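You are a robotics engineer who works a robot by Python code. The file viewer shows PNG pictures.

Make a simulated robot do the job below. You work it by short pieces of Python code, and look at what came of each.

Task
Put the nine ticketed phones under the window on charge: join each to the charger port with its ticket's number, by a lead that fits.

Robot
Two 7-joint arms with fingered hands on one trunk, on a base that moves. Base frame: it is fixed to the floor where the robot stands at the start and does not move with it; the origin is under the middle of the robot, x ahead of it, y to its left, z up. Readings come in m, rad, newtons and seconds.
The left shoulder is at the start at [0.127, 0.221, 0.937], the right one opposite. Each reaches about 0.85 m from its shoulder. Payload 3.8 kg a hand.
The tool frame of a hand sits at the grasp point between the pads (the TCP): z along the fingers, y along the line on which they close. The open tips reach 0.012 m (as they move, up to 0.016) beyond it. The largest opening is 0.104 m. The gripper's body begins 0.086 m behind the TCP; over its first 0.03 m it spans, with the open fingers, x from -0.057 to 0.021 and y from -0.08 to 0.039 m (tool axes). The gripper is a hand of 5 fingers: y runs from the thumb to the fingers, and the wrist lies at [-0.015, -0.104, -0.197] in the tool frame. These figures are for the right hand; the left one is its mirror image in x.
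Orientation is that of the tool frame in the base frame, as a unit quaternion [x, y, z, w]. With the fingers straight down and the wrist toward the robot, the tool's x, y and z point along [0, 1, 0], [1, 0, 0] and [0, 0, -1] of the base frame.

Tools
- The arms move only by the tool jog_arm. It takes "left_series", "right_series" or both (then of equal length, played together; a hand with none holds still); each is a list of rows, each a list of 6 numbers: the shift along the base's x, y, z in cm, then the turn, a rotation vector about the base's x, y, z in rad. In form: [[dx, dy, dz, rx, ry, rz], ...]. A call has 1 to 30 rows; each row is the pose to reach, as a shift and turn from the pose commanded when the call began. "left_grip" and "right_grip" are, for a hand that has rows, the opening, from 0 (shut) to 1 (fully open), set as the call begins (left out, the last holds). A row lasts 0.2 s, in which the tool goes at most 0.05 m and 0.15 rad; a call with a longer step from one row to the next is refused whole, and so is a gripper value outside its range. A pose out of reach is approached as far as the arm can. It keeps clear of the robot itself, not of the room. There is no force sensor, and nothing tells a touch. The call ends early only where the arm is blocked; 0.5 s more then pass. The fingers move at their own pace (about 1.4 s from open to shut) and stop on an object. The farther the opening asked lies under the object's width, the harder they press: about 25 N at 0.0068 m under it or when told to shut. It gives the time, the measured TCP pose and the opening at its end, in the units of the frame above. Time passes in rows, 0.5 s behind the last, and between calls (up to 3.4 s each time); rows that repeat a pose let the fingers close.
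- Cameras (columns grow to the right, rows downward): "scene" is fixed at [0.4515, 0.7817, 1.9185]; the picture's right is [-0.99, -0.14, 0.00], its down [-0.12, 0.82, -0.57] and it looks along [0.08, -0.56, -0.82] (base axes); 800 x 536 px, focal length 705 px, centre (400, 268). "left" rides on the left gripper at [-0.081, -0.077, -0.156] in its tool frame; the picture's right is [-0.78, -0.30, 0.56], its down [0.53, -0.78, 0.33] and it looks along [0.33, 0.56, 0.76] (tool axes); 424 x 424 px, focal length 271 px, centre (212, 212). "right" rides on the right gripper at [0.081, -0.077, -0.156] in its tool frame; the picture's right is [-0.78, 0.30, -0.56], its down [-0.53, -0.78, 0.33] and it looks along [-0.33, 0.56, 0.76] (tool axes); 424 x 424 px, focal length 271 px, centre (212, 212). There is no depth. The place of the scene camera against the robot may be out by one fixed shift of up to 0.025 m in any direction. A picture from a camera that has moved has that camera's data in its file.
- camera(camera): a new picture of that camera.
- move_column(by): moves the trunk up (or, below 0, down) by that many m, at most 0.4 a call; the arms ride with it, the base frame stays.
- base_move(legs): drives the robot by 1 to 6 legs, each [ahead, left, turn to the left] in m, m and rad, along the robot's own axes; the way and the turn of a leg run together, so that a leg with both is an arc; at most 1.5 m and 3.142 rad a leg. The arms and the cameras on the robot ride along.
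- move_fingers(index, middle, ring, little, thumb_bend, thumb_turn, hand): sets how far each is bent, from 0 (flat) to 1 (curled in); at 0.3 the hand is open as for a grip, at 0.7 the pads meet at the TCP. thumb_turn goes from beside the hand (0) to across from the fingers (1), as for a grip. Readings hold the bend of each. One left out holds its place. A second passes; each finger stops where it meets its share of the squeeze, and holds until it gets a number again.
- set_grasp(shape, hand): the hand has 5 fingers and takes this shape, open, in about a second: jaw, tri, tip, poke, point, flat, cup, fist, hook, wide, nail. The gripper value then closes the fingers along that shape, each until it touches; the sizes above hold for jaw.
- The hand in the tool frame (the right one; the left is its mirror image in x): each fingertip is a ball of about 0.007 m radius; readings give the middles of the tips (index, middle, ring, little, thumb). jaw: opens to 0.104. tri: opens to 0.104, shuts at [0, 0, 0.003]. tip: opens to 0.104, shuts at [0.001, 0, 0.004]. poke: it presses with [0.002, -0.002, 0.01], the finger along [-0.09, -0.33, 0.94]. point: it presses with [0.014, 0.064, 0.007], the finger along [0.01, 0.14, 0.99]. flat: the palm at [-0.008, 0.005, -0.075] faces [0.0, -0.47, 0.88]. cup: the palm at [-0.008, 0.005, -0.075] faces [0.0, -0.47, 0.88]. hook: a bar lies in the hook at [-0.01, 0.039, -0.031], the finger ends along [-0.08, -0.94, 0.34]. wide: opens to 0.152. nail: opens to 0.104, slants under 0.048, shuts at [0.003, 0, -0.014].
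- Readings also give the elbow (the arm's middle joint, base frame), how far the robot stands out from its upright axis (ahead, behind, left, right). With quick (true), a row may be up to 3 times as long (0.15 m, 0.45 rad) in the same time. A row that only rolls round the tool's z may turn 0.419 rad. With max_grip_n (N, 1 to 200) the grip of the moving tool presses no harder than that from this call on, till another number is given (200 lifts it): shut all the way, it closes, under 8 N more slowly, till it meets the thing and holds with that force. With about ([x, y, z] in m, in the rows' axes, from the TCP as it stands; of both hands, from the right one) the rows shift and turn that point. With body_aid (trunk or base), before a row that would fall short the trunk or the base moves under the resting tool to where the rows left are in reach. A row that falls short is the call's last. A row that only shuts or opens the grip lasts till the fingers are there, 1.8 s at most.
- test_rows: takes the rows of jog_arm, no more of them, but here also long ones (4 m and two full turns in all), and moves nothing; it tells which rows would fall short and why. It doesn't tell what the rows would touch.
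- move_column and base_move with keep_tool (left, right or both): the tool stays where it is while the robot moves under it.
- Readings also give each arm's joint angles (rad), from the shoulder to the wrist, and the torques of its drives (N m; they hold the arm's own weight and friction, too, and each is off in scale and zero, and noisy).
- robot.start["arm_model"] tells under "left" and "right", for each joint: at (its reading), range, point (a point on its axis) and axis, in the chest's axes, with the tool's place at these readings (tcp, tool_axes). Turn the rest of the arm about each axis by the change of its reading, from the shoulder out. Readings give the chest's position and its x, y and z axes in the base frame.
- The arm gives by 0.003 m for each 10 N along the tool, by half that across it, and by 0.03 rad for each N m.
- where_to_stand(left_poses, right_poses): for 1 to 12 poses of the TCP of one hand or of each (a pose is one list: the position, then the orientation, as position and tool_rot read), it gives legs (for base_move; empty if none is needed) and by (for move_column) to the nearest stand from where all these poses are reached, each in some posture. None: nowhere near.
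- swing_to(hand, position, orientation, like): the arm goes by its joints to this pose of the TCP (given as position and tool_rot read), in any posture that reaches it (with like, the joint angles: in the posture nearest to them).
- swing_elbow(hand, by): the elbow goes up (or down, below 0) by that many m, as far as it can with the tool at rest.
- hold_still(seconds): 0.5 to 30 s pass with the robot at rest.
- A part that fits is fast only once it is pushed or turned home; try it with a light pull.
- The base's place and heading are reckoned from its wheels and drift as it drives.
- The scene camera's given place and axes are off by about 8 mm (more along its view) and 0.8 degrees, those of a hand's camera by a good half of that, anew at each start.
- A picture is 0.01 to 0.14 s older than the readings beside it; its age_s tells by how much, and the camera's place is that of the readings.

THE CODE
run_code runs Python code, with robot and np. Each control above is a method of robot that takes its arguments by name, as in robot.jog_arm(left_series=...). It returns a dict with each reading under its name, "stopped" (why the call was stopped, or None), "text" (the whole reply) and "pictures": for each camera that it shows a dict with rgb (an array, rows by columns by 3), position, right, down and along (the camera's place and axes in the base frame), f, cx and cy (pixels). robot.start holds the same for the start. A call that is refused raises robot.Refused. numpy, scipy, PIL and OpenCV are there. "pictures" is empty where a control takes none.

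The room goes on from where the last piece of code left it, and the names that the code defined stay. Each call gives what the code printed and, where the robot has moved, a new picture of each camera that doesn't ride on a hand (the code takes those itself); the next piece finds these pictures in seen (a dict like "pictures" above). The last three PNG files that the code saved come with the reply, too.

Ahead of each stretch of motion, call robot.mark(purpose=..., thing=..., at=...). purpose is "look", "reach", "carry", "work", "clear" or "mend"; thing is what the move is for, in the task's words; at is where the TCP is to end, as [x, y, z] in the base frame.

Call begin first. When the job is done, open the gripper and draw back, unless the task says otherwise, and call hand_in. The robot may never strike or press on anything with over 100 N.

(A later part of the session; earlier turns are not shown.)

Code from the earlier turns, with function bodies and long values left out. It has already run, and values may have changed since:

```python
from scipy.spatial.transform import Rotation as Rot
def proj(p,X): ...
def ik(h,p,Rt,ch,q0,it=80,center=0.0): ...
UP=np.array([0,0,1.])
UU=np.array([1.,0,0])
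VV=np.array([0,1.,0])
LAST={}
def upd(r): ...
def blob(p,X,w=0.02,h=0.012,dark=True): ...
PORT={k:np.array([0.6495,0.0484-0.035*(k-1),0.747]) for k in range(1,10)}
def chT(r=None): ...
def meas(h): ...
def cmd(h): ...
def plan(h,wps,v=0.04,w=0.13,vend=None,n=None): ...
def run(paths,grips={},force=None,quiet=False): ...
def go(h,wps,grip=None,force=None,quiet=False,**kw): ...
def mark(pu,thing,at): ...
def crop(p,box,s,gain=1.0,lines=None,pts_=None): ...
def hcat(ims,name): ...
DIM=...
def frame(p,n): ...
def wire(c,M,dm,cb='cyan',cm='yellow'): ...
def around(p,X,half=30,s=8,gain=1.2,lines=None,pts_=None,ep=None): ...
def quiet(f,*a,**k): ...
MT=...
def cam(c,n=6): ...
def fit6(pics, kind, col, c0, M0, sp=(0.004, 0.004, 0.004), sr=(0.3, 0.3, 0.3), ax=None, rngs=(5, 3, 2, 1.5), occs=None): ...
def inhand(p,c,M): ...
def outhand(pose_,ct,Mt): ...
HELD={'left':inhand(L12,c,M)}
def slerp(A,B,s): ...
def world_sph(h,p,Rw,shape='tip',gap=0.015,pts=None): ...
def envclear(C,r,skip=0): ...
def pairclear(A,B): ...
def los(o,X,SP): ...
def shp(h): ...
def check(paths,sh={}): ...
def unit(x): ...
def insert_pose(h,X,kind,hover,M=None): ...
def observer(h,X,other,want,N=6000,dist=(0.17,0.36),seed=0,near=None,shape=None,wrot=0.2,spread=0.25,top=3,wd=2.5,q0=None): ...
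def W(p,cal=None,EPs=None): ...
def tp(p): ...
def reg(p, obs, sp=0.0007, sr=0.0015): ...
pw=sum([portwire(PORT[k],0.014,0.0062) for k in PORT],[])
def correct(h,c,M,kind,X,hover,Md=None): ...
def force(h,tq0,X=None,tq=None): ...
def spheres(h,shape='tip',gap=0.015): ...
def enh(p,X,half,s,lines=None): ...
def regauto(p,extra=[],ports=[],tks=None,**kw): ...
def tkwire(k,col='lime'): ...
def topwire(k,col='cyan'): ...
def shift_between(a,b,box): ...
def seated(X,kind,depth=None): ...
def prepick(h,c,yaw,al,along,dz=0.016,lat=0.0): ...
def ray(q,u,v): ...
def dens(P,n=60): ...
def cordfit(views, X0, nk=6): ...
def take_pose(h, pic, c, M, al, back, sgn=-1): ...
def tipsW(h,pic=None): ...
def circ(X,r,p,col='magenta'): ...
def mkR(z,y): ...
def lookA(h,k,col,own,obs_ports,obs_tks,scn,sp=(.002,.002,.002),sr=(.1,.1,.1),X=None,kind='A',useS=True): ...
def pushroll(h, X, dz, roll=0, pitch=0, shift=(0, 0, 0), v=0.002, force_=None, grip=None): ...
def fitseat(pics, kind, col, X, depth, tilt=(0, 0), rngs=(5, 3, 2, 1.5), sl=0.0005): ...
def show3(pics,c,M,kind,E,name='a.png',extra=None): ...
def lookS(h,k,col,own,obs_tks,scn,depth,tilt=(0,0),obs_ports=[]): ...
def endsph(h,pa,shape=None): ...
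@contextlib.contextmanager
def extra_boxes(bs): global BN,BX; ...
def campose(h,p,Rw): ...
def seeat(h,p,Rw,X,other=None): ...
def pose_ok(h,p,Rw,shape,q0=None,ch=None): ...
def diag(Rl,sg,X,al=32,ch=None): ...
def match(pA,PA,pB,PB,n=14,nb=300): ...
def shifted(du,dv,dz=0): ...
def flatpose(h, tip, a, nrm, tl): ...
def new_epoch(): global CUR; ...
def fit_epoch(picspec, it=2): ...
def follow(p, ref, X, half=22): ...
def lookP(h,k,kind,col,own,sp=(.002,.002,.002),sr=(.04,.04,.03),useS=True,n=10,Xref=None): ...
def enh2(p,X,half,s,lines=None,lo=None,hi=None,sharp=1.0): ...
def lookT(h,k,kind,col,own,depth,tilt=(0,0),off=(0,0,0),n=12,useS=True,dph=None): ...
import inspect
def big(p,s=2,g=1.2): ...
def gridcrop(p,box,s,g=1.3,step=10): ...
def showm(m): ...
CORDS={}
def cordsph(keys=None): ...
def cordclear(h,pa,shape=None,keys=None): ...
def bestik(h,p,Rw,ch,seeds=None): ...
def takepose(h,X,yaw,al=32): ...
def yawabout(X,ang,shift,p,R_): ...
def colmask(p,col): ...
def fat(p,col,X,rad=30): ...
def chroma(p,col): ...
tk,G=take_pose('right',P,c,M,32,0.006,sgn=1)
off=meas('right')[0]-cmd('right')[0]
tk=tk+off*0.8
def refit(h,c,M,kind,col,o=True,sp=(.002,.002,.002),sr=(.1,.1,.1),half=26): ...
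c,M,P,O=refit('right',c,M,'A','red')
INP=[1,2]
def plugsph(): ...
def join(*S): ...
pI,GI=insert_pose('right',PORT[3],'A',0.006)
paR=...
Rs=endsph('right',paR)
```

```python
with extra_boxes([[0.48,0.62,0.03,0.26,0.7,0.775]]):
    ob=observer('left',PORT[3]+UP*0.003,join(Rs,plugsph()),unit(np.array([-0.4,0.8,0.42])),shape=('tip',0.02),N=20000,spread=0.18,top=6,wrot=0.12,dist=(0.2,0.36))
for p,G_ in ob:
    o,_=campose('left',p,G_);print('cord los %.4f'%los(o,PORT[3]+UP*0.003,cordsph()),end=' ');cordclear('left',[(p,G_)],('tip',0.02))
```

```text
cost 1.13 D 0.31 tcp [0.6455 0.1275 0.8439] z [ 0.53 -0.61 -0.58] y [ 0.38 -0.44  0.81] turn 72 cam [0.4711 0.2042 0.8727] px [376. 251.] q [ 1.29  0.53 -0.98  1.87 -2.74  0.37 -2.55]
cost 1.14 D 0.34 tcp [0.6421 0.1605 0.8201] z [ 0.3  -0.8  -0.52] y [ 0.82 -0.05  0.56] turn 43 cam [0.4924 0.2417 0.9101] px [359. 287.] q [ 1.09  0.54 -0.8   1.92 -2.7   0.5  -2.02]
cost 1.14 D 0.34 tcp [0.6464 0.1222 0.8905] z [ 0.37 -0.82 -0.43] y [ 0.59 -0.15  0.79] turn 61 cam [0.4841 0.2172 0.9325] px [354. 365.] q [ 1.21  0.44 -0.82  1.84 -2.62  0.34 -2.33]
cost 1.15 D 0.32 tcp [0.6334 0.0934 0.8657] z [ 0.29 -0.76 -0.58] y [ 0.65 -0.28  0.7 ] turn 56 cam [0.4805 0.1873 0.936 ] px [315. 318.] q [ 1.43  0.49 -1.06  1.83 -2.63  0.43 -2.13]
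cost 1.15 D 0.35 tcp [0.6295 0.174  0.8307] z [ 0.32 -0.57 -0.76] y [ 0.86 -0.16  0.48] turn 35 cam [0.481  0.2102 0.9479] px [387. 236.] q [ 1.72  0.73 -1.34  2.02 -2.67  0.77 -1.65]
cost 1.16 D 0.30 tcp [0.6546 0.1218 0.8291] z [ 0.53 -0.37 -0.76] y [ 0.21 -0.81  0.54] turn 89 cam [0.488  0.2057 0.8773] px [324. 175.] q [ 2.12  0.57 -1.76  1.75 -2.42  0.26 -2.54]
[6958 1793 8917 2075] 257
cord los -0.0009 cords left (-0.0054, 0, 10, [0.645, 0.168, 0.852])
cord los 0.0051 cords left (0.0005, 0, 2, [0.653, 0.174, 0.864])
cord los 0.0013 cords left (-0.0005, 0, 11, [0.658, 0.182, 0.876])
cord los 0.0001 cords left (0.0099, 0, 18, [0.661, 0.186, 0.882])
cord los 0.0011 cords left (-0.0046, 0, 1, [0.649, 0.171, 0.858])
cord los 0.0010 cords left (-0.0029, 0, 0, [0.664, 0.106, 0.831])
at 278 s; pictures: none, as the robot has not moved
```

```python
def observer2(h,X,other,want,N=20000,dist=(0.2,0.37),seed=0,near=None,shape=None,wrot=0.15,spread=0.2,top=4,wd=2.5,q0=None,cc=0.015,ch=None,extra=None,edge=28):
    rng=np.random.default_rng(seed);ch=chT() if ch is None else ch;p0,R0=near or cmd(h);mp,mR=MT[h];cands=[];shape=shape or shp(h);A=spheres(h,*shape)
    own=(A[:,:3],A[:,3]);cnt=np.zeros(5,int);cs=cordsph();cs=(cs[0][::2],cs[1][::2]);ol=join(other,plugsph())
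    if extra is not None: cs=join(cs,extra)
    for i in range(N):
        w=unit(want+rng.normal(0,spread,3));D=rng.uniform(*dist);o=X+w*D;u,v=rng.uniform(edge,424-edge,2)
        dt=mR.apply(unit([(u-212)/271,(v-212)/271,1]))
        if los(mp,mp+dt*D,own)<0.012: cnt[0]+=1;continue
        if los(o,X,ol)<0.002 or o[0]>0.69: cnt[1]+=1;continue
        a=R0.apply(dt);ax=np.cross(a,-w);Rw=Rot.from_rotvec(-w*rng.uniform(-np.pi,np.pi))*Rot.from_rotvec(unit(ax)*np.arctan2(np.linalg.norm(ax),-a@w))*R0
        p=o-Rw.apply(mp);sp=world_sph(h,p,Rw,A)
        if envclear(*sp)[0]<0.025: cnt[2]+=1;continue
        if pairclear(sp,other)<0.025: cnt[3]+=1;continue
        if pairclear(sp,cs)<cc: cnt[4]+=1;continue
        cands.append((np.linalg.norm(p-p0)+wrot*(Rw*R0.inv()).magnitude()+wd*D+2*(1-w@want)+(0.1 if los(o,X,cs)<0.001 else 0),p,Rw,o,(u,v),D))
    out=[]
    for cst,p,Rw,o,uv,D in sorted(cands,key=lambda t:t[0])[:200]:
        q,e,m,pts=ik(h,p,Rw,ch,LAST[h+'_joint angles'] if q0 is None else q0,40,0.3);sp=world_sph(h,p,Rw,A,0,pts)
        if e<1e-3 and m>0.12 and q[5]>0.25 and envclear(*sp)[0]>0.02 and pairclear(sp,other)>0.025:
            out.append((p,Rw));print('cost %.2f D %.2f'%(cst,D),'tcp',np.round(p,3),'z',np.round(Rw.apply([0,0,1]),2),'y',np.round(Rw.apply([0,1,0]),2),'turn %.0f'%np.degrees((Rw*R0.inv()).magnitude()),'cam',np.round(o,3),'px',np.round(uv),'q',np.round(q,2),'cordlos %.3f'%los(o,X,cs))
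            if len(out)>=top: break
    print(cnt,len(cands));return out
with extra_boxes([[0.48,0.62,0.03,0.26,0.7,0.755]]):
    ob=observer2('left',PORT[3]+UP*0.003,Rs,unit(np.array([-0.45,0.8,0.4])),shape=('tip',0.02),N=40000,top=6)
```

```text
cost 1.20 D 0.32 tcp [0.636 0.108 0.856] z [ 0.46 -0.5  -0.73] y [ 0.35 -0.66  0.67] turn 77 cam [0.471 0.19  0.91 ] px [342. 238.] q [ 1.89  0.59 -1.48  1.82 -2.51  0.37 -2.38] cordlos 0.005
cost 1.20 D 0.33 tcp [0.62  0.096 0.872] z [ 0.35 -0.74 -0.58] y [ 0.63 -0.27  0.73] turn 57 cam [0.461 0.183 0.936] px [316. 319.] q [ 1.34  0.47 -0.98  1.91 -2.73  0.52 -2.15] cordlos 0.006
cost 1.21 D 0.31 tcp [0.654 0.124 0.886] z [ 0.76 -0.31 -0.57] y [ 0.02 -0.87  0.49] turn 106 cam [0.481 0.208 0.885] px [380. 158.] q [ 2.08  0.6  -1.62  1.86 -2.68  0.38 -2.65] cordlos 0.001
cost 1.22 D 0.34 tcp [0.645 0.098 0.913] z [ 0.38 -0.76 -0.53] y [ 0.46 -0.35  0.82] turn 68 cam [0.485 0.198 0.951] px [364. 363.] q [ 1.56  0.52 -1.1   1.78 -2.54  0.28 -2.31] cordlos 0.003
cost 1.23 D 0.34 tcp [0.602 0.102 0.84 ] z [ 0.18 -0.58 -0.79] y [ 0.57 -0.59  0.57] turn 62 cam [0.465 0.193 0.939] px [278. 245.] q [ 1.99  0.61 -1.59  1.84 -2.17  0.34 -2.28] cordlos 0.005
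cost 1.23 D 0.37 tcp [0.548 0.138 0.799] z [-0.07 -0.72 -0.69] y [ 0.92 -0.31  0.23] turn 35 cam [0.456 0.223 0.946] px [261. 185.] q [ 1.69  0.77 -1.38  2.07 -2.25  0.59 -1.76] cordlos 0.006
[13759  4032 16257  5091   467] 394
at 278 s; pictures: none, as the robot has not moved
```

```python
ownray=unit(PORT[3]-campose('right',pI,GI)[0]);print(ownray)
def score(h,ob,X,ownray):
    for p,G_ in ob:
        o,Rc=campose(h,p,G_);d=X-o;cz=Rc.inv().apply(unit(d))[2];a=np.arccos(unit(d)@ownray);print('angle %.0f  mm/px along ray %.2f'%(np.degrees(a),1e3*np.linalg.norm(d)*cz**1.5/271/np.sin(a)))
score('left',ob,PORT[3],ownray)
with extra_boxes([[0.48,0.62,0.03,0.26,0.7,0.745]]):
    ob2=observer2('left',PORT[3]+UP*0.003,Rs,unit(np.array([-0.35,0.9,0.25])),shape=('tip',0.02),N=40000,top=6,dist=(0.26,0.42),spread=0.13,wd=1.5,wrot=0.1)
score('left',ob2,PORT[3],ownray)
```

```text
[ 0.3939 -0.3363 -0.8554]
angle 29  mm/px along ray 2.03
angle 25  mm/px along ray 2.35
angle 35  mm/px along ray 1.55
angle 24  mm/px along ray 2.12
angle 26  mm/px along ray 2.73
angle 28  mm/px along ray 2.83
cost 0.87 D 0.34 tcp [0.626 0.136 0.965] z [ 0.52 -0.31  0.8 ] y [ 0.47 -0.68 -0.57] turn 147 cam [0.567 0.29  0.867] px [35. 40.] q [ 0.74 -0.09 -0.51  1.97 -2.66  0.45 -0.07] cordlos 0.007
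cost 0.88 D 0.39 tcp [0.619 0.198 0.807] z [ 0.11 -0.77 -0.63] y [ 0.87 -0.23  0.43] turn 40 cam [0.497 0.288 0.925] px [341. 227.] q [ 1.62  0.88 -1.33  1.94 -2.25  0.31 -1.96] cordlos 0.008
cost 0.89 D 0.34 tcp [0.643 0.146 0.945] z [ 0.62 -0.25  0.74] y [ 0.41 -0.71 -0.58] turn 154 cam [0.569 0.294 0.845] px [48. 51.] q [ 0.72 -0.12 -0.49  1.96 -2.73  0.48  0.08] cordlos 0.004
cost 0.89 D 0.41 tcp [0.562 0.184 0.95 ] z [ 0.34 -0.43  0.84] y [ 0.61 -0.58 -0.54] turn 134 cam [0.521 0.353 0.866] px [68. 96.] q [ 0.59  0.19 -0.49  2.2  -2.36  0.35 -0.46] cordlos 0.006
cost 0.89 D 0.42 tcp [0.613 0.185 0.885] z [ 0.28 -0.95  0.14] y [0.94 0.3  0.19] turn 66 cam [0.48  0.317 0.928] px [215. 383.] q [ 0.63  0.16 -0.4   2.05 -2.58  0.38 -1.88] cordlos 0.007
cost 0.89 D 0.35 tcp [0.621 0.125 0.916] z [ 0.54 -0.54  0.65] y [ 0.4  -0.51 -0.76] turn 134 cam [0.567 0.303 0.868] px [109. 132.] q [ 0.86  0.16 -0.63  2.01 -2.68  0.6   0.08] cordlos 0.007
[13759  3179 16698  4014   744] 1606
angle 46  mm/px along ray 1.10
angle 36  mm/px along ray 2.09
angle 50  mm/px along ray 1.08
angle 48  mm/px along ray 1.52
angle 37  mm/px along ray 1.97
angle 47  mm/px along ray 1.52
at 278 s; pictures: none, as the robot has not moved
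```

```python
pO,GO=ob2[1];pO=pO+[-0.005,0.005,0.003]
tl,Rl=cmd('left');tr,Rr=cmd('right')
pI,GI=insert_pose('right',PORT[3],'A',0.007)
paR=[(tr,Rr)]*2+plan('right',[((0.578,0.03,0.865),slerp(Rr,GI,0.6)),(pI+[-0.018,-0.012,0.035],GI),(pI,GI)],v=0.03,vend=0.008)
paL=[(tl,Rl)]*4+plan('left',[((0.575,0.215,0.93),slerp(Rl,GO,0.3)),(pO,GO)],v=0.03)
check({'right':paR,'left':paL},{'left':('tip',0.02)});cordclear('left',paL,('tip',0.02));cordclear('right',paR)
mark('carry','red lead to port 3',pI)
run({'right':paR,'left':paL},{'left':0.2})
O=cam('left',10);P=cam('right',10);S_=cam('scene',10)
hcat([big(O),big(P)],'h.png')
```

```text
left n 13 err 0.0000 margin 0.38 |j6| 0.29 body ((0.0423, 18, 'ph2'), 11) fingers ((0.0499, 2, 'ph2'), 11) q [ 1.66  0.91 -1.37  1.97 -2.27  0.3  -1.91]
right n 13 err 0.0000 margin 0.09 |j6| 1.66 body ((0.0181, 7, 'charger'), 12) fingers ((0.0254, 0, 'charger'), 12) q [ 2.25  0.84 -2.04  2.09 -2.56  1.74  0.09]
between (0.0502, 0)
cords left (0.0303, 10, 0, [0.63, 0.162, 0.835])
cords right (-0.0005, 12, 4, [0.628, 0.007, 0.795])
right at [ 0.6444 -0.0245  0.7864] off mm [-0.7 -0.1  1.7] mrad [ 3. -1.  6.] gap 0.0115 idx [0.0012 0.0096 0.0043] thb [ 0.0002 -0.0149  0.0031] q [ 2.37  0.82 -2.14  2.11 -2.5   1.71  0.14] tq [11.32 -3.11  7.12 -0.35 -0.65  0.42 -0.08]
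left at [0.6162 0.2058 0.8108] off mm [1.9 2.4 0.6] mrad [-4. -2. -5.] gap 0.0228 idx [0.     0.0187 0.0034] thb [-0.0003 -0.0197  0.0037] q [ 1.72  0.93 -1.43  1.98 -2.28  0.27 -1.87] tq [12.26  0.41  9.97  1.06 -0.4  -0.88  0.05]
at 282 s; pictures: scene, h.png
```

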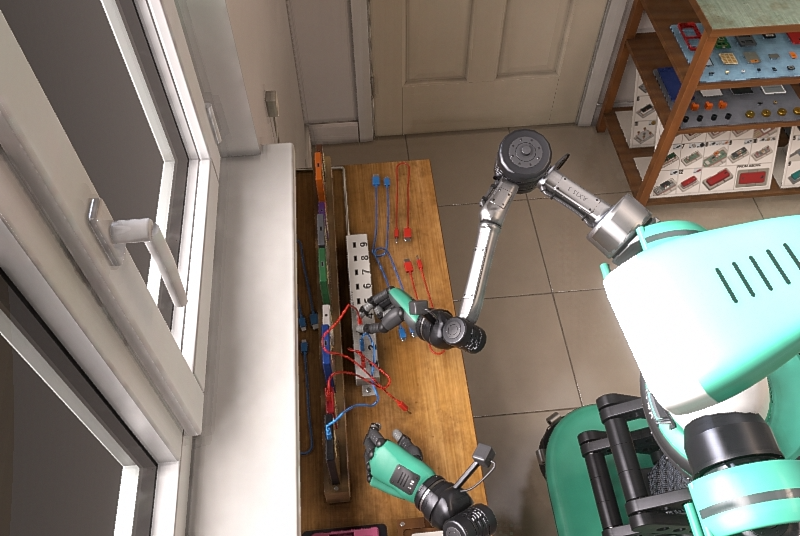

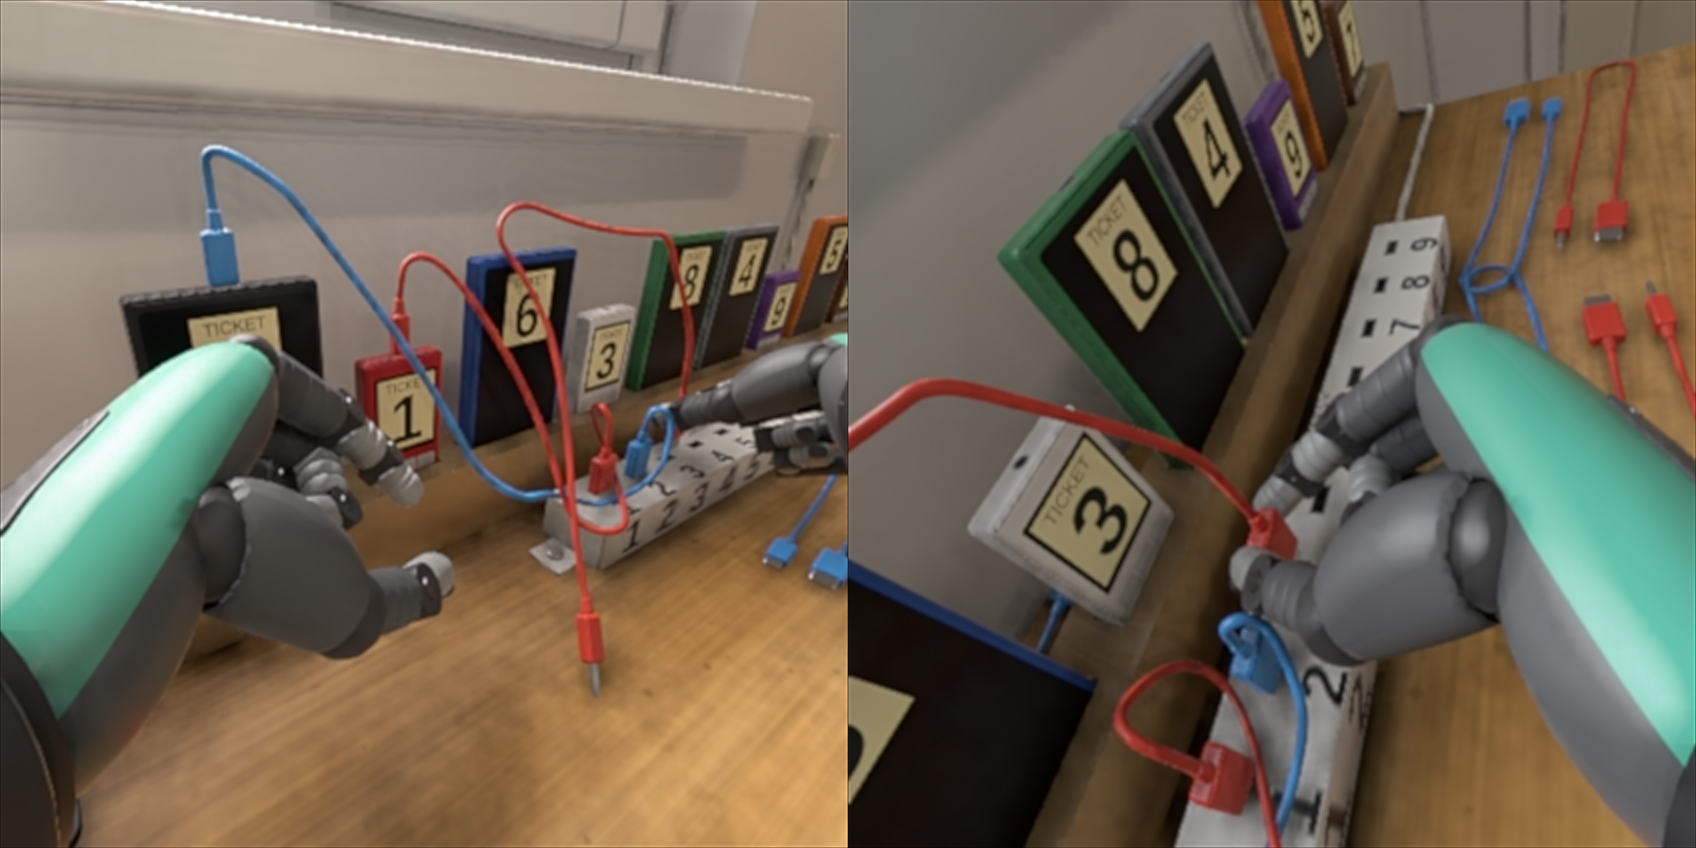

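```python
c,M,P,O,S_=lookA('right',3,'red',([7,8,9],[3,8,4,9]),[3,4,5],[6,3,4],[6,7,8,9],useS=False)
```

```text
tickets [3, 8, 4]
reg right [ 0.2 -1.2  1.5 -0.7 -0.3  1.4] res px [-0.   0.  -0.1  0.1 -0.1  0.1 -0.  -0.1  0.1 -0.4  0.   0.1]
tickets [6]
reg left [ 0.2  0.3 -0.3 -0.7  0.7  0.8] res px [-1.5  0.4  0.2  0.   0.1 -0.   0.1 -0.1]
in hand [-0.0054 -0.002   0.0056] alpha 29.9 axis [-0.0604  0.0767 -0.9952] n [-0.9981 -0.0121  0.0597] tip mm [-0.5  1.1  7.7] n edge [46, 12]
at 282 s; pictures: a.png
```

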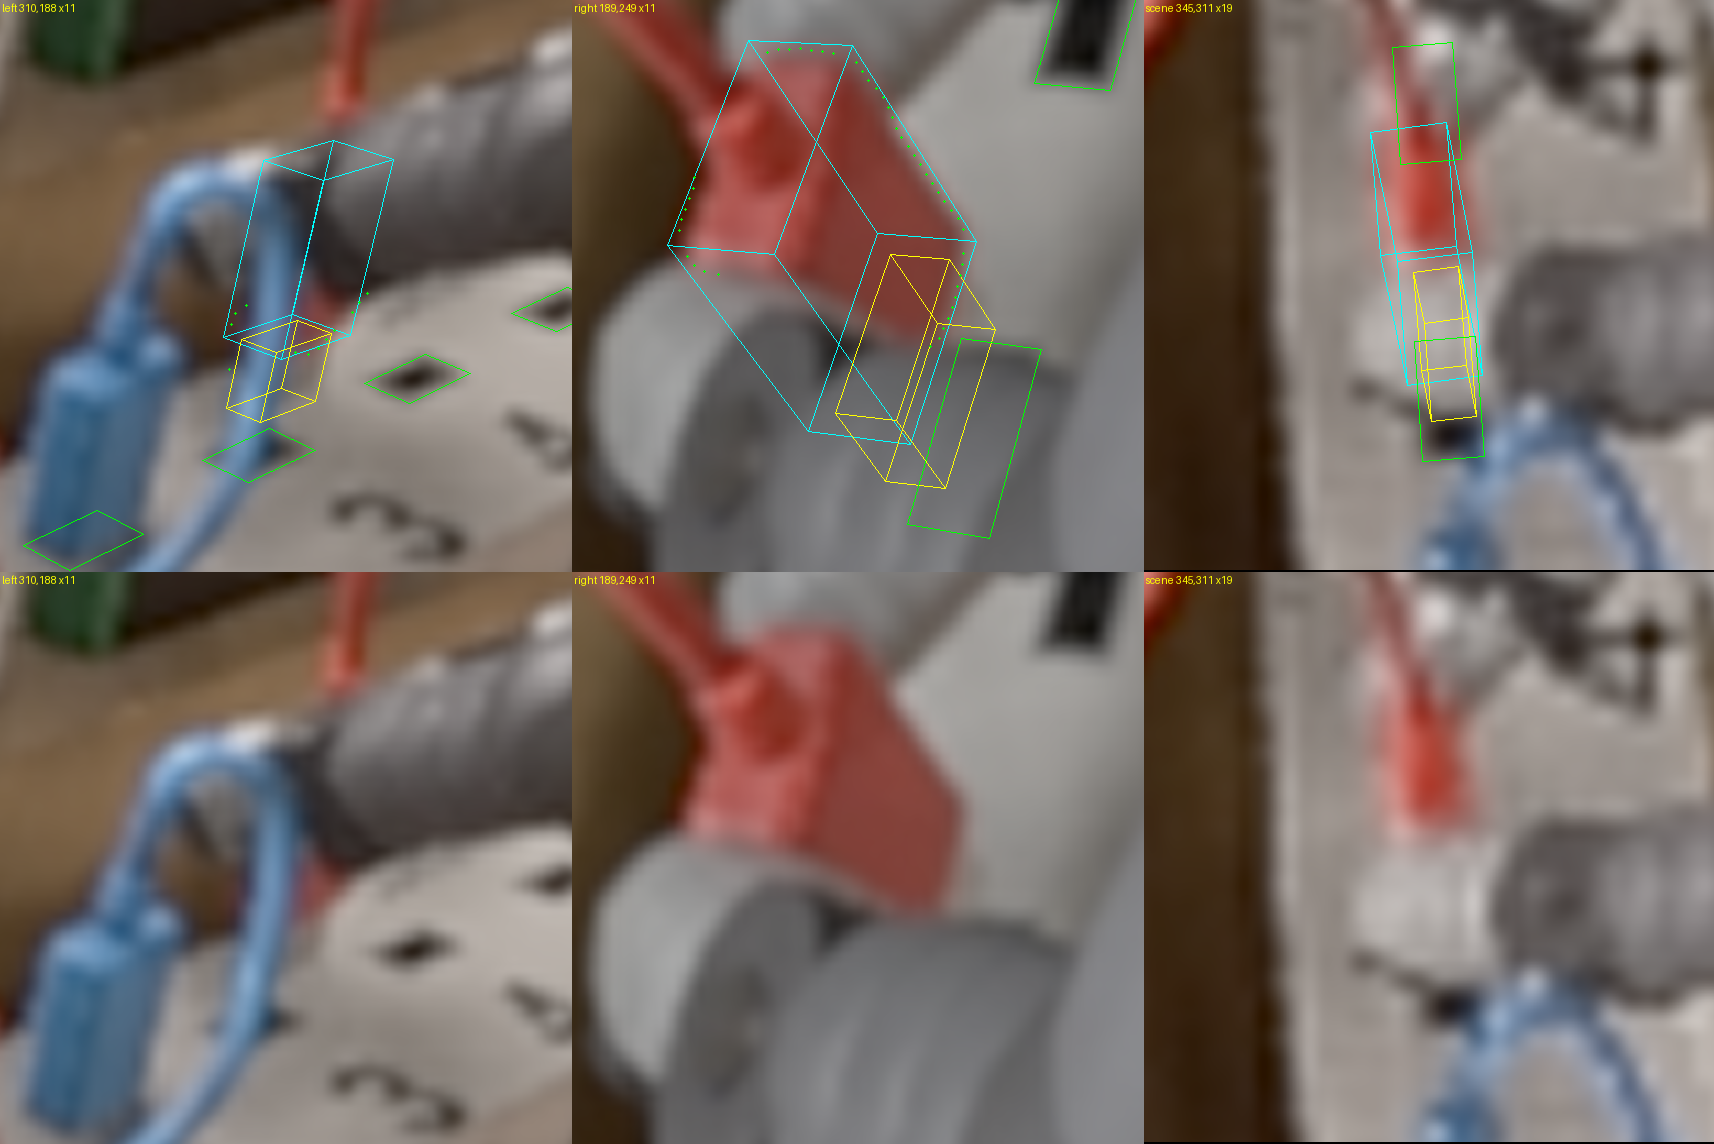

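```python
def last(m): return np.array([r[-1][0] for r in m])
print('blue');showm(match(P,[(195,322),(188,313),(195,308),(210,315),(222,335),(227,360),(226,390),(219,415)],O,[(321,217),(324,208),(329,204),(334,208),(335,218),(332,230),(324,241),(312,248),(300,251)],n=8))
o3=[(342,198),(344,175),(341,145),(334,118),(318,115),(290,110),(268,103),(255,105),(250,117),(258,133),(272,158),(281,195),(285,240),(289,275),(292,298),(295,320),(298,345)]
crop(S_,(315,295,425,425),7,1.3).save('s.png');gridcrop(S_,(315,295,425,425),7).save('s.png')
```

```text
blue
[([0.647, 0.013, 0.779], 1, np.float64(0.0)), ([0.636, 0.018, 0.801], 64, np.float64(-0.2))]
[([0.653, 0.003, 0.774], 2, np.float64(0.1)), ([0.64, 0.01, 0.797], 63, np.float64(-0.3))]
[([0.632, 0.011, 0.788], 101, np.float64(-0.1)), ([0.67, -0.01, 0.708], 273, np.float64(0.0))]
[([0.627, 0.018, 0.781], 133, np.float64(-0.1)), ([0.645, 0.009, 0.737], 231, np.float64(0.0))]
[([0.623, 0.026, 0.776], 160, np.float64(-0.0)), ([0.63, 0.024, 0.758], 202, np.float64(0.0))]
[([0.618, 0.036, 0.783], 155, np.float64(-0.0)), ([0.625, 0.035, 0.763], 208, np.float64(0.0))]
[([0.613, 0.045, 0.792], 143, np.float64(-0.1)), ([0.622, 0.044, 0.765], 220, np.float64(0.1))]
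[([0.609, 0.053, 0.805], 118, np.float64(-0.0)), ([0.624, 0.054, 0.762], 249, np.float64(0.0))]
at 282 s; pictures: s.png
```

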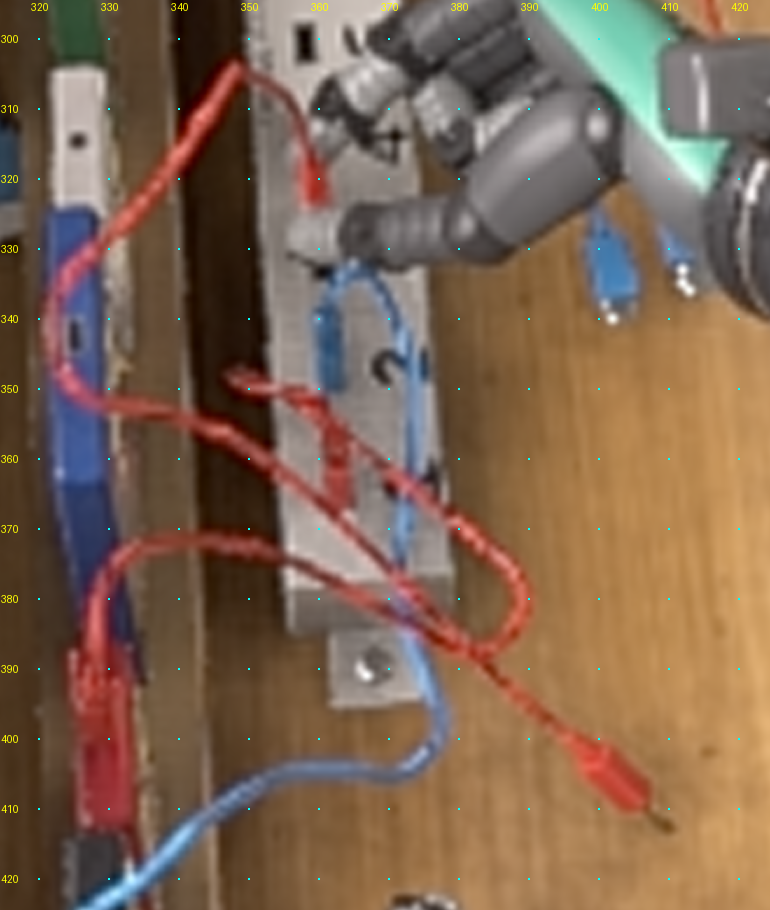

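```python
s3=[(359,316),(355,308),(348,304),(341,315),(331,327),(323,335),(322,345),(328,352),(345,355),(360,366),(372,378),(385,390),(396,400),(403,406),(410,413)]
m=match(O,o3,S_,s3,n=20);showm(m)
CORDS[2]=np.array([(0.7057,0.236,0.89),(0.705,0.237,0.922),(0.692,0.232,0.931),(0.67,0.20,0.90),(0.648,0.17,0.856),(0.63,0.157,0.825),(0.622,0.138,0.79),(0.628,0.107,0.775),(0.624,0.054,0.763),(0.623,0.03,0.77),(0.627,0.016,0.782),(0.634,0.009,0.794),(0.644,0.011,0.796),(0.647,0.013,0.755)])
```

```text
[([0.669, -0.07, 0.776], 31, np.float64(-0.7))]
[([0.648, -0.018, 0.825], 5, np.float64(0.0)), ([0.66, -0.041, 0.817], 22, np.float64(-0.1))]
[([0.648, -0.003, 0.854], 7, np.float64(0.2)), ([0.656, -0.017, 0.85], 19, np.float64(-0.2))]
[([0.647, 0.017, 0.881], 5, np.float64(0.1)), ([0.658, -0.002, 0.878], 22, np.float64(-0.1))]
[([0.667, 0.007, 0.893], 33, np.float64(-0.8))]
[([0.679, 0.032, 0.897], 54, np.float64(-0.1))]
[([0.692, 0.051, 0.901], 73, np.float64(-1.0))]
[([0.707, 0.068, 0.906], 93, np.float64(-0.4))]
[([0.708, 0.088, 0.895], 117, np.float64(-0.0)), ([0.697, 0.098, 0.897], 130, np.float64(0.1)), ([0.627, 0.164, 0.909], 222, np.float64(-0.2))]
[([0.712, 0.069, 0.873], 111, np.float64(-0.0)), ([0.691, 0.09, 0.878], 138, np.float64(0.0)), ([0.634, 0.147, 0.894], 211, np.float64(-0.0))]
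[([0.713, 0.046, 0.848], 103, np.float64(-0.2)), ([0.679, 0.084, 0.86], 150, np.float64(0.4)), ([0.649, 0.116, 0.872], 187, np.float64(-0.1))]
[([0.715, 0.026, 0.817], 101, np.float64(-0.4)), ([0.675, 0.073, 0.837], 155, np.float64(0.2)), ([0.658, 0.093, 0.846], 176, np.float64(-0.1))]
[([0.718, 0.006, 0.781], 102, np.float64(-1.0)), ([0.68, 0.054, 0.806], 151, np.float64(0.2)), ([0.652, 0.09, 0.825], 185, np.float64(-0.1))]
[([0.722, -0.011, 0.739], 107, np.float64(-0.7)), ([0.692, 0.028, 0.764], 142, np.float64(0.5)), ([0.64, 0.096, 0.807], 202, np.float64(-0.2))]
[([0.725, -0.027, 0.693], 115, np.float64(-0.5)), ([0.708, -0.005, 0.709], 131, np.float64(0.3)), ([0.627, 0.105, 0.791], 221, np.float64(-0.1))]
[([0.614, 0.114, 0.777], 239, np.float64(-0.0))]
[([0.603, 0.119, 0.762], 254, np.float64(-0.1))]
[([0.591, 0.126, 0.748], 269, np.float64(-0.0))]
[([0.58, 0.132, 0.734], 283, np.float64(-0.3))]
[([0.571, 0.135, 0.718], 295, np.float64(-0.3))]
at 282 s; pictures: none, as the robot has not moved
```

```python
CORDS[3]=np.array([(0.647,-0.022,0.795),(0.648,-0.018,0.825),(0.652,-0.01,0.852),(0.662,0.003,0.888),(0.679,0.032,0.897),(0.707,0.068,0.90),(0.702,0.09,0.895),(0.679,0.084,0.86),(0.652,0.09,0.825),(0.627,0.105,0.791),(0.603,0.119,0.762),(0.571,0.135,0.722)])
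Rs=endsph('right',[cmd('right')]);tgs=[PORT[3]+[du,dv,dz] for du,dv in((-.003,-.006),(.003,.006),(0,0)) for dz in(0.001,0.012)]
ol=join(Rs,plugsph(),cordsph([1,2]),(cordsph([3])[0][8:],cordsph([3])[1][8:]))
for z in(0.83,0.86,0.89,0.92):
    print(z,[ (u,round(min(los(np.array([u,0.27,z]),X,ol) for X in tgs)*1e3,1)) for u in(0.38,0.41,0.44,0.47,0.5,0.53,0.56,0.59)])
print(W(O)['position'])
```

```text
0.83 [(0.38, 7.9), (0.41, 4.9), (0.44, 1.7), (0.47, -1.7), (0.5, -1.0), (0.53, -0.5), (0.56, -1.0), (0.59, -2.4)]
0.86 [(0.38, 6.1), (0.41, 3.7), (0.44, 1.3), (0.47, 0.8), (0.5, -1.0), (0.53, -1.2), (0.56, -0.1), (0.59, -2.6)]
0.89 [(0.38, 5.0), (0.41, 2.4), (0.44, -0.3), (0.47, -1.2), (0.5, -0.5), (0.53, -0.4), (0.56, -0.0), (0.59, -2.1)]
0.92 [(0.38, 5.0), (0.41, 2.8), (0.44, 0.9), (0.47, 0.8), (0.5, -1.4), (0.53, -0.7), (0.56, 0.9), (0.59, -1.1)]
[0.4854 0.2954 0.9337]
at 282 s; pictures: none, as the robot has not moved
```

```python
ob=observer2('left',PORT[3]+UP*0.005,Rs,unit(np.array([-0.62,0.73,0.3])),shape=('tip',0.022),N=30000,top=6,dist=(0.26,0.42),spread=0.06,wd=1.0,wrot=0.3)
score('left',ob,PORT[3],ownray)
for p,G_ in ob: print(round(min(los(campose('left',p,G_)[0],X,ol) for X in tgs)*1e3,1),end=' ')
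```

```text
cost 0.49 D 0.37 tcp [0.566 0.153 0.793] z [ 0.2  -0.77 -0.6 ] y [ 0.82 -0.21  0.54] turn 7 cam [0.428 0.241 0.894] px [292. 219.] q [ 1.05  0.67 -0.87  2.14 -2.65  0.56 -2.05] cordlos 0.011
cost 0.49 D 0.39 tcp [0.575 0.174 0.816] z [ 0.16 -0.8  -0.57] y [ 0.86 -0.17  0.49] turn 5 cam [0.444 0.267 0.922] px [302. 236.] q [ 1.17  0.78 -0.91  2.14 -2.54  0.52 -1.93] cordlos 0.007
cost 0.50 D 0.38 tcp [0.571 0.174 0.772] z [ 0.03 -0.81 -0.59] y [ 0.9  -0.23  0.36] turn 7 cam [0.462 0.274 0.895] px [297. 194.] q [ 1.32  0.85 -1.13  2.06 -2.36  0.4  -1.92] cordlos 0.005
cost 0.52 D 0.37 tcp [0.572 0.163 0.791] z [ 0.32 -0.76 -0.57] y [ 0.72 -0.19  0.66] turn 17 cam [0.417 0.246 0.868] px [309. 226.] q [ 0.83  0.57 -0.69  2.14 -2.69  0.49 -2.34] cordlos 0.012
cost 0.52 D 0.36 tcp [0.553 0.126 0.781] z [ 0.2  -0.85 -0.49] y [ 0.86 -0.08  0.5 ] turn 11 cam [0.417 0.223 0.877] px [272. 226.] q [ 0.73  0.4  -0.68  2.13 -2.74  0.58 -2.19] cordlos 0.014
cost 0.53 D 0.36 tcp [0.58  0.13  0.817] z [ 0.24 -0.83 -0.5 ] y [ 0.75 -0.17  0.64] turn 15 cam [0.435 0.231 0.894] px [283. 263.] q [ 0.97  0.52 -0.78  2.06 -2.62  0.45 -2.24] cordlos 0.011
[10195    37  9329  7545   673] 2221
angle 37  mm/px along ray 2.16
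angle 34  mm/px along ray 2.36
angle 38  mm/px along ray 2.10
angle 41  mm/px along ray 1.91
angle 38  mm/px along ray 2.06
angle 36  mm/px along ray 2.10
3.3 0.4 -1.1 4.0 5.7 3.7
at 282 s; pictures: none, as the robot has not moved
```

```python
pO,GO=ob[3];paL=plan('left',[(pO,GO)],v=0.02)
Md=frame(-UP,-UU);Mh=(slerp(Rot.from_matrix(M),Rot.from_matrix(Md),0.35)).as_matrix()
tR=correct('right',c,Mh,'A',PORT[3],0.004);paR=plan('right',[tR],v=0.002,w=0.02,n=len(paL))
check({'left':paL,'right':paR});cordclear('left',paL)
run({'left':paL,'right':paR})
HELD['right']=inhand(P,c,Mh)
c,M,P,O,S_=lookA('right',3,'red',([7,8,9],[3,8,4,9]),[4,5],[6,3,8,4],[6,7,8,9],useS=False)
```

```text
left n 5 err 0.0000 margin 0.02 |j6| 0.32 body ((0.0314, 25, 'other'), 4) fingers ((0.0486, 3, 'table'), 4) q [ 0.95  0.67 -0.83  2.14 -2.85  0.45 -2.07]
right n 5 err 0.0000 margin 0.24 |j6| 1.73 body ((0.0146, 7, 'charger'), 4) fingers ((0.0216, 3, 'charger'), 4) q [ 2.31  0.79 -2.13  2.1  -2.57  1.77  0.16]
between (0.087, 4)
cords left (0.0219, 2, 0, [0.625, 0.149, 0.807])
left at [0.5734 0.1649 0.7929] off mm [1.  1.9 2.4] mrad [-0.  0.  2.] gap 0.0228 idx [0.     0.0187 0.0034] thb [-0.0003 -0.0197  0.0037] q [ 0.97  0.69 -0.85  2.14 -2.86  0.44 -2.04] tq [10.06  0.9   6.96  4.3  -0.52 -1.08  0.1 ]
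right at [ 0.6435 -0.0247  0.7833] off mm [-0.6 -1.2  2.2] mrad [ 4.  0. -2.] gap 0.0115 idx [0.0012 0.0096 0.0043] thb [ 0.0002 -0.0149  0.0031] q [ 2.34  0.78 -2.17  2.1  -2.55  1.76  0.18] tq [11.39 -3.01  6.59 -0.24 -0.69  0.62  0.01]
tickets [3, 8, 4]
reg right [ 0.1 -0.2  0.5 -1.5 -0.3  1.9] res px [-0.   0.1 -0.   0.1 -0.1  0.1 -0.  -0.1  0.1 -0.4  0.   0.1]
tickets [6, 3, 8]
reg left [ 0.8  0.9 -0.1 -1.1  0.9  1.1] res px [ 1.5 -0.1 -7.9  1.7  0.3 -0.1 -1.1  0.2  0.3 -0.2]
in hand [-0.0055 -0.0018  0.0058] alpha 29.8 axis [-0.0228  0.0214 -0.9995] n [-0.9997  0.      0.0228] tip mm [-0.8 -0.1  4.1] n edge [45, 29]
at 284 s; pictures: scene, a.png
```

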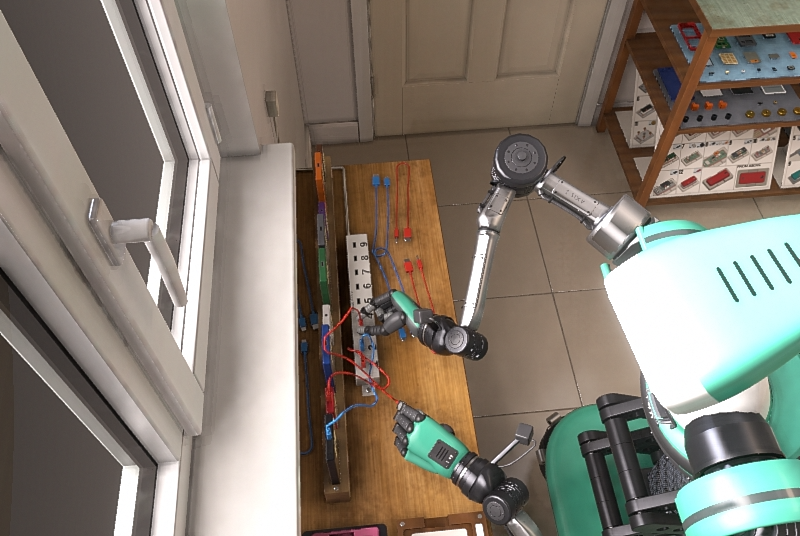

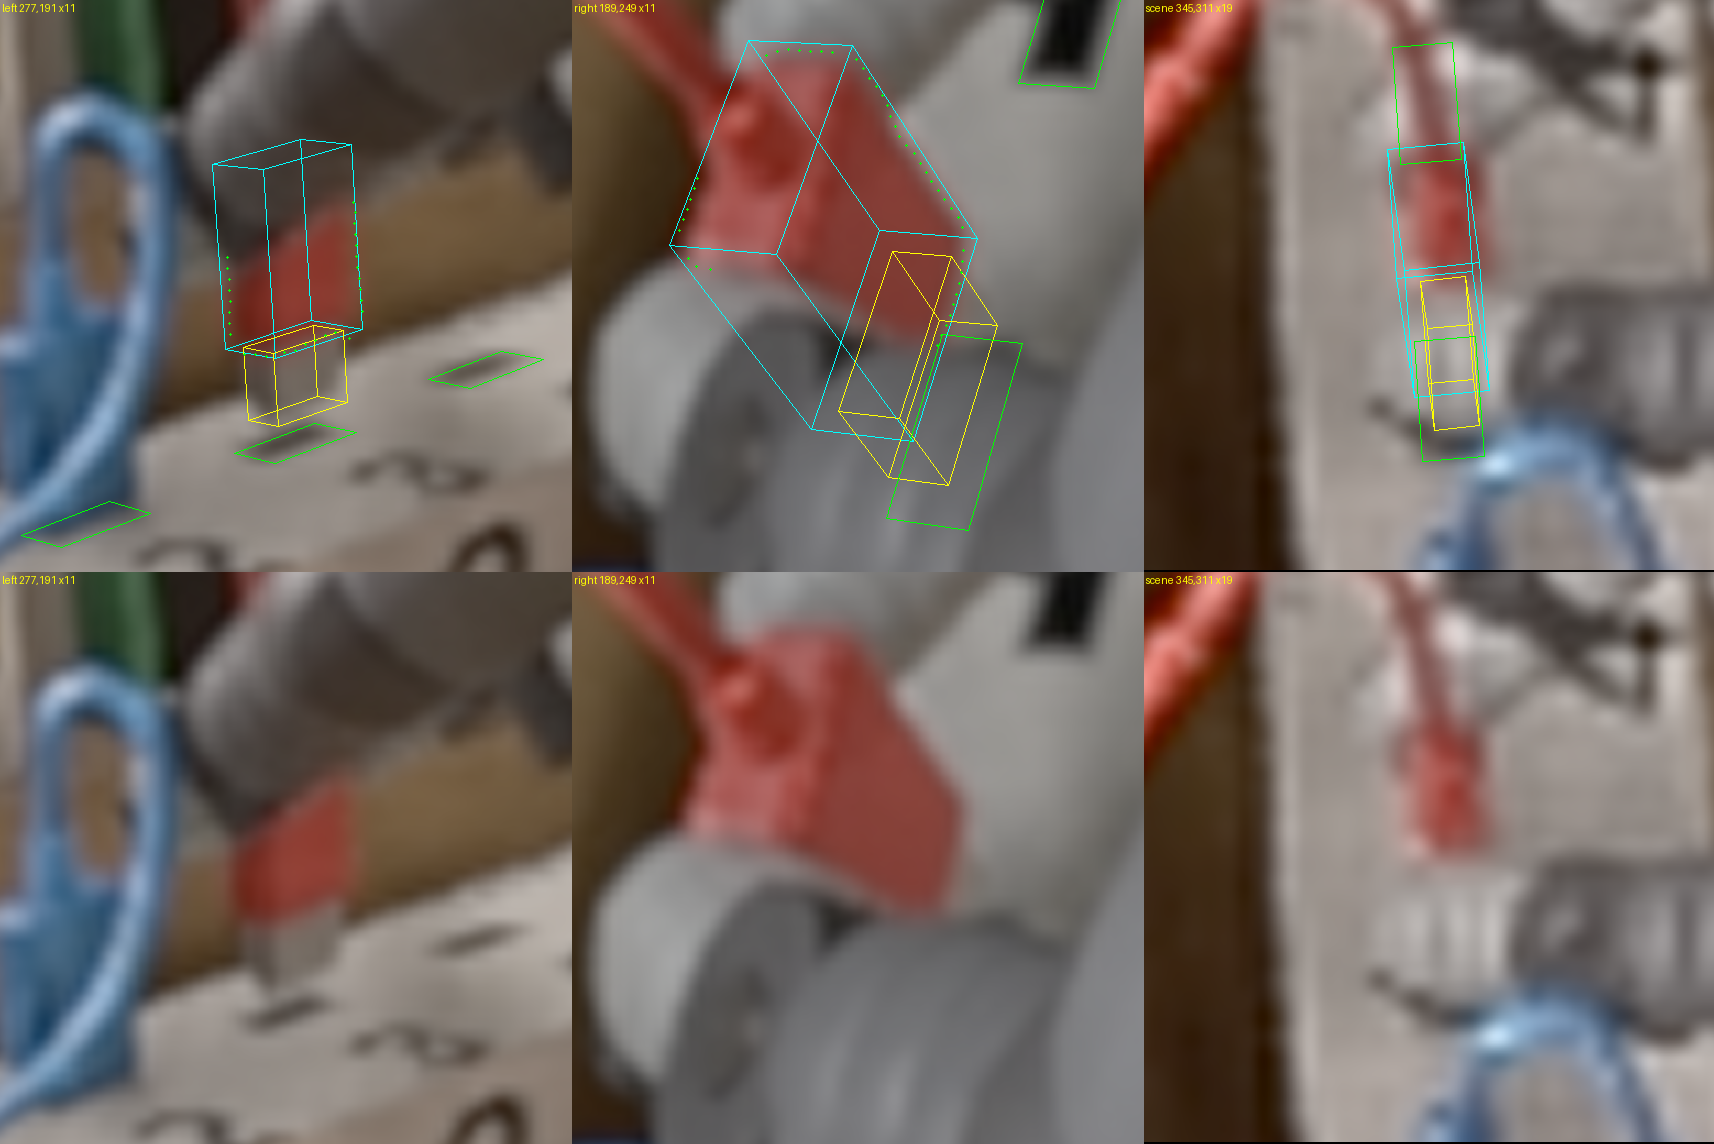

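```python
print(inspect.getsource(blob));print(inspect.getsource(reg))
def darkc(p,X,su=0.006,sv=0.0105,it=3):
    # centroid of the dark slot near X, in pixels
    q=W(p);g=np.asarray(p['rgb'],np.float32).mean(2);uv=proj(q,X);J=np.c_[proj(q,X+UU*.001)-uv,proj(q,X+VV*.001)-uv]/.001
    C=J@np.diag([(su*.5)**2,(sv*.5)**2])@J.T+np.eye(2)*1.0;Ci=np.linalg.inv(C)
    for _ in range(it):
        u0,v0=np.round(uv).astype(int);yy,xx=np.mgrid[v0-20:v0+21,u0-20:u0+21];G=g[np.clip(yy,0,g.shape[0]-1),np.clip(xx,0,g.shape[1]-1)];d=np.stack([xx-uv[0],yy-uv[1]],-1);r2=np.einsum('...i,ij,...j',d,Ci,d);m=r2<4
        bg=np.percentile(G[m],75);w=np.maximum(bg-G-0.25*(bg-G[m].min()),0)*m;uv=np.array([(w*xx).sum(),(w*yy).sum()])/w.sum()
    return uv
def regobs(O,ports,tks): regauto(O,extra=[(PORT[k],darkc(O,PORT[k])) for k in ports],tks=tks)
regobs(O,[3,4],[6,8,1])
c,M,E,x=fit6([P,O],'A','red',c,M,sp=(.002,.002,.002),sr=(.1,.1,.1),rngs=(3,2,1.5));print(M[:,0],M[:,2],np.round(1e3*(c+M[:,0]*0.02025-PORT[3]),1),inhand(P,c,M)[0]);show3([O,P],c,M,'A',E[::-1])
```

```text
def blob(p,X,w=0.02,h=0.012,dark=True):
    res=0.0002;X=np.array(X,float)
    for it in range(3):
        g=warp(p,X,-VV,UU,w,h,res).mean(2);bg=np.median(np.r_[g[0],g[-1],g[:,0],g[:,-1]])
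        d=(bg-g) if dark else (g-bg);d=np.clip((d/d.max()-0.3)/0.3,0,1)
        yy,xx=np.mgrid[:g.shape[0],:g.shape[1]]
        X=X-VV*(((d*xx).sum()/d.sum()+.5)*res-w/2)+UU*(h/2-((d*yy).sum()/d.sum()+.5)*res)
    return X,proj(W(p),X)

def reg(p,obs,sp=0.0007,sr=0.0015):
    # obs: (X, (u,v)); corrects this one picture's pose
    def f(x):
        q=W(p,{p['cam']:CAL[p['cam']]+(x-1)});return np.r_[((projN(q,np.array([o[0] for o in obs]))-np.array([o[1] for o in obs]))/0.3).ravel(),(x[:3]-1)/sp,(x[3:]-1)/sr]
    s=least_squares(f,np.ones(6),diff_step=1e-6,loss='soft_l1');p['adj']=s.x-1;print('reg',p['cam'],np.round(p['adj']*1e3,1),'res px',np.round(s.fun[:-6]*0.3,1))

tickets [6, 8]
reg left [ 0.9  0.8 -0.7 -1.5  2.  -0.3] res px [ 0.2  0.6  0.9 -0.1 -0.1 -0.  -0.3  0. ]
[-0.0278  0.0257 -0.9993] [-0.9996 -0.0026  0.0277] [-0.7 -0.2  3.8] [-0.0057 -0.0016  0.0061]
at 284 s; pictures: a.png
```

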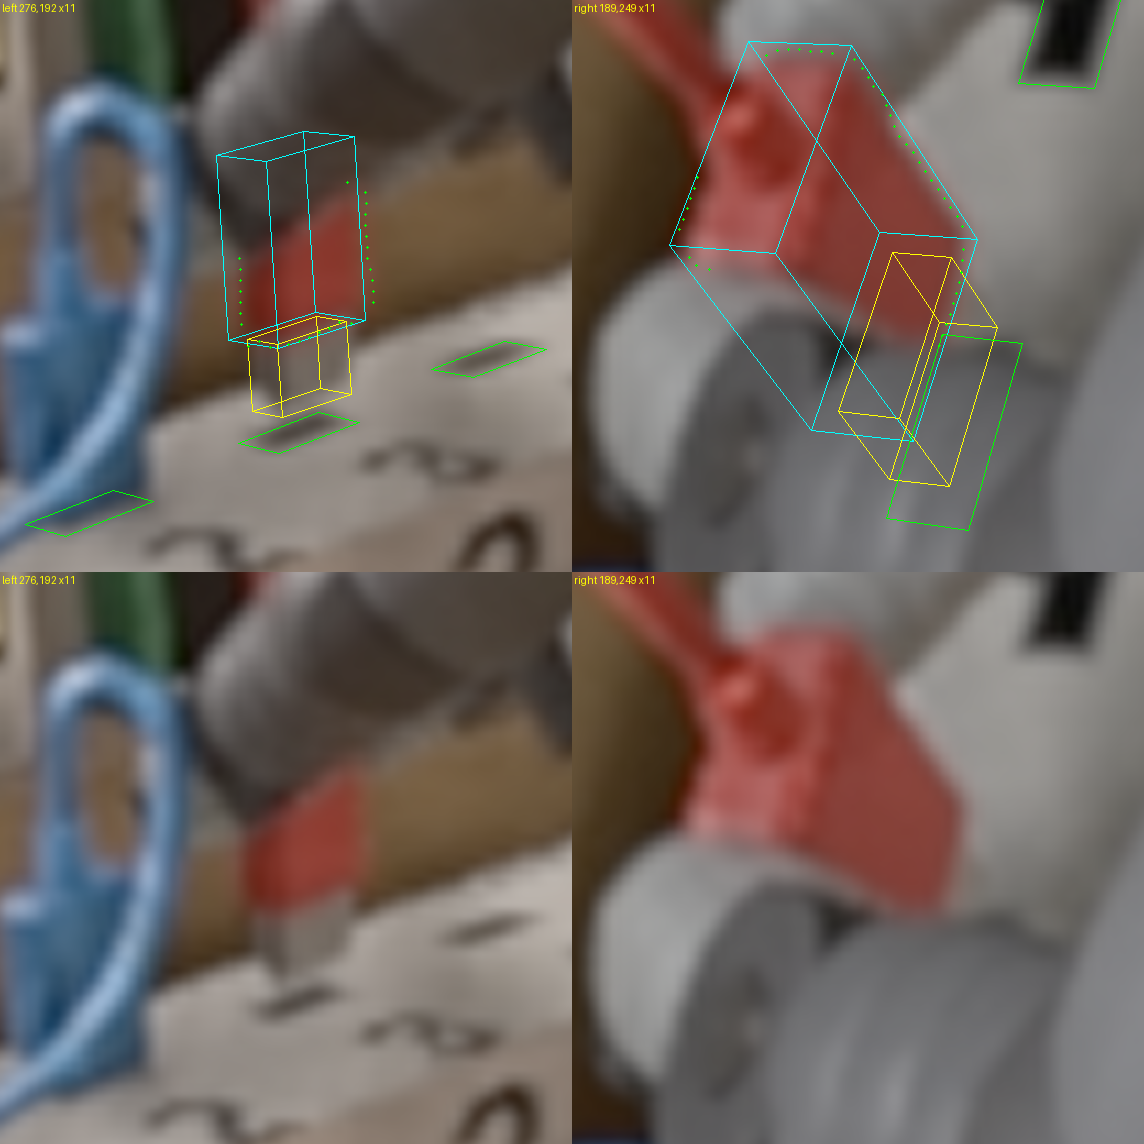

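```python
mark('work','red lead into port 3',cmd('right')[0]-UP*0.014)
tq3=np.array(LAST['right_joint torques']);tipX=c+M[:,0]*0.02025
pushroll('right',tipX,0.0032,roll=1.0,pitch=-1.0,shift=(0.0003,0.0009,0),v=0.0015)
OREF=O
def lookA2(h,k,col,own,sp=(.002,.002,.002),sr=(.06,.06,.06)):
    o='left' if h=='right' else 'right';P=cam(h,10);O=cam(o,12);X=PORT[k]
    for kk in('position','right','down','along','pose','ep','adj'):
        if kk in OREF: O[kk]=OREF[kk]
    quiet(regauto,P,ports=own[0],tks=own[1])
    c,M,E,x=fit6([O,P],'A',col,*outhand(tp(P),*HELD[h]),sp=sp,sr=sr,rngs=(3,2,1.5));ct,Mt=inhand(P,c,M)
    print('in hand',ct,'alpha %.1f'%np.degrees(np.arcsin(Mt[2,0])),'axis',M[:,0],'n',M[:,2],'tip mm',np.round(1e3*(c+M[:,0]*0.02025-X),1),[len(e) for e in E])
    Xc=X+UP*0.008;hcat([enh2(O,Xc,16,17,wire(c,M,DIM['A'])+pw,sharp=0.5),enh2(O,Xc,16,17,sharp=0.5),around(P,c,28,10,1.5,wire(c,M,DIM['A'])+pw,None,E[1])],'a.png');return c,M,P,O
c,M,P,O=lookA2('right',3,'red',([7,8,9],[3,8,4,9]));print(force('right',tq3)[0])
```

```text
right at [ 0.6419 -0.022   0.7786] off mm [-2.   0.1  0.7] mrad [ 3.  2. -4.] gap 0.0115 idx [0.0012 0.0096 0.0043] thb [ 0.0002 -0.0149  0.0031] q [ 2.33  0.76 -2.18  2.1  -2.57  1.77  0.2 ] tq [11.75 -2.8   6.62 -0.06 -0.74  0.68  0.02]
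in hand [-0.0054 -0.002   0.0055] alpha 29.7 axis [-0.0085  0.012  -0.9999] n [-0.9999  0.0128  0.0087] tip mm [-0.6  0.7  0.9] [27, 46]
[ 0.6 -0.  -0.5]
at 285 s; pictures: scene, a.png
```

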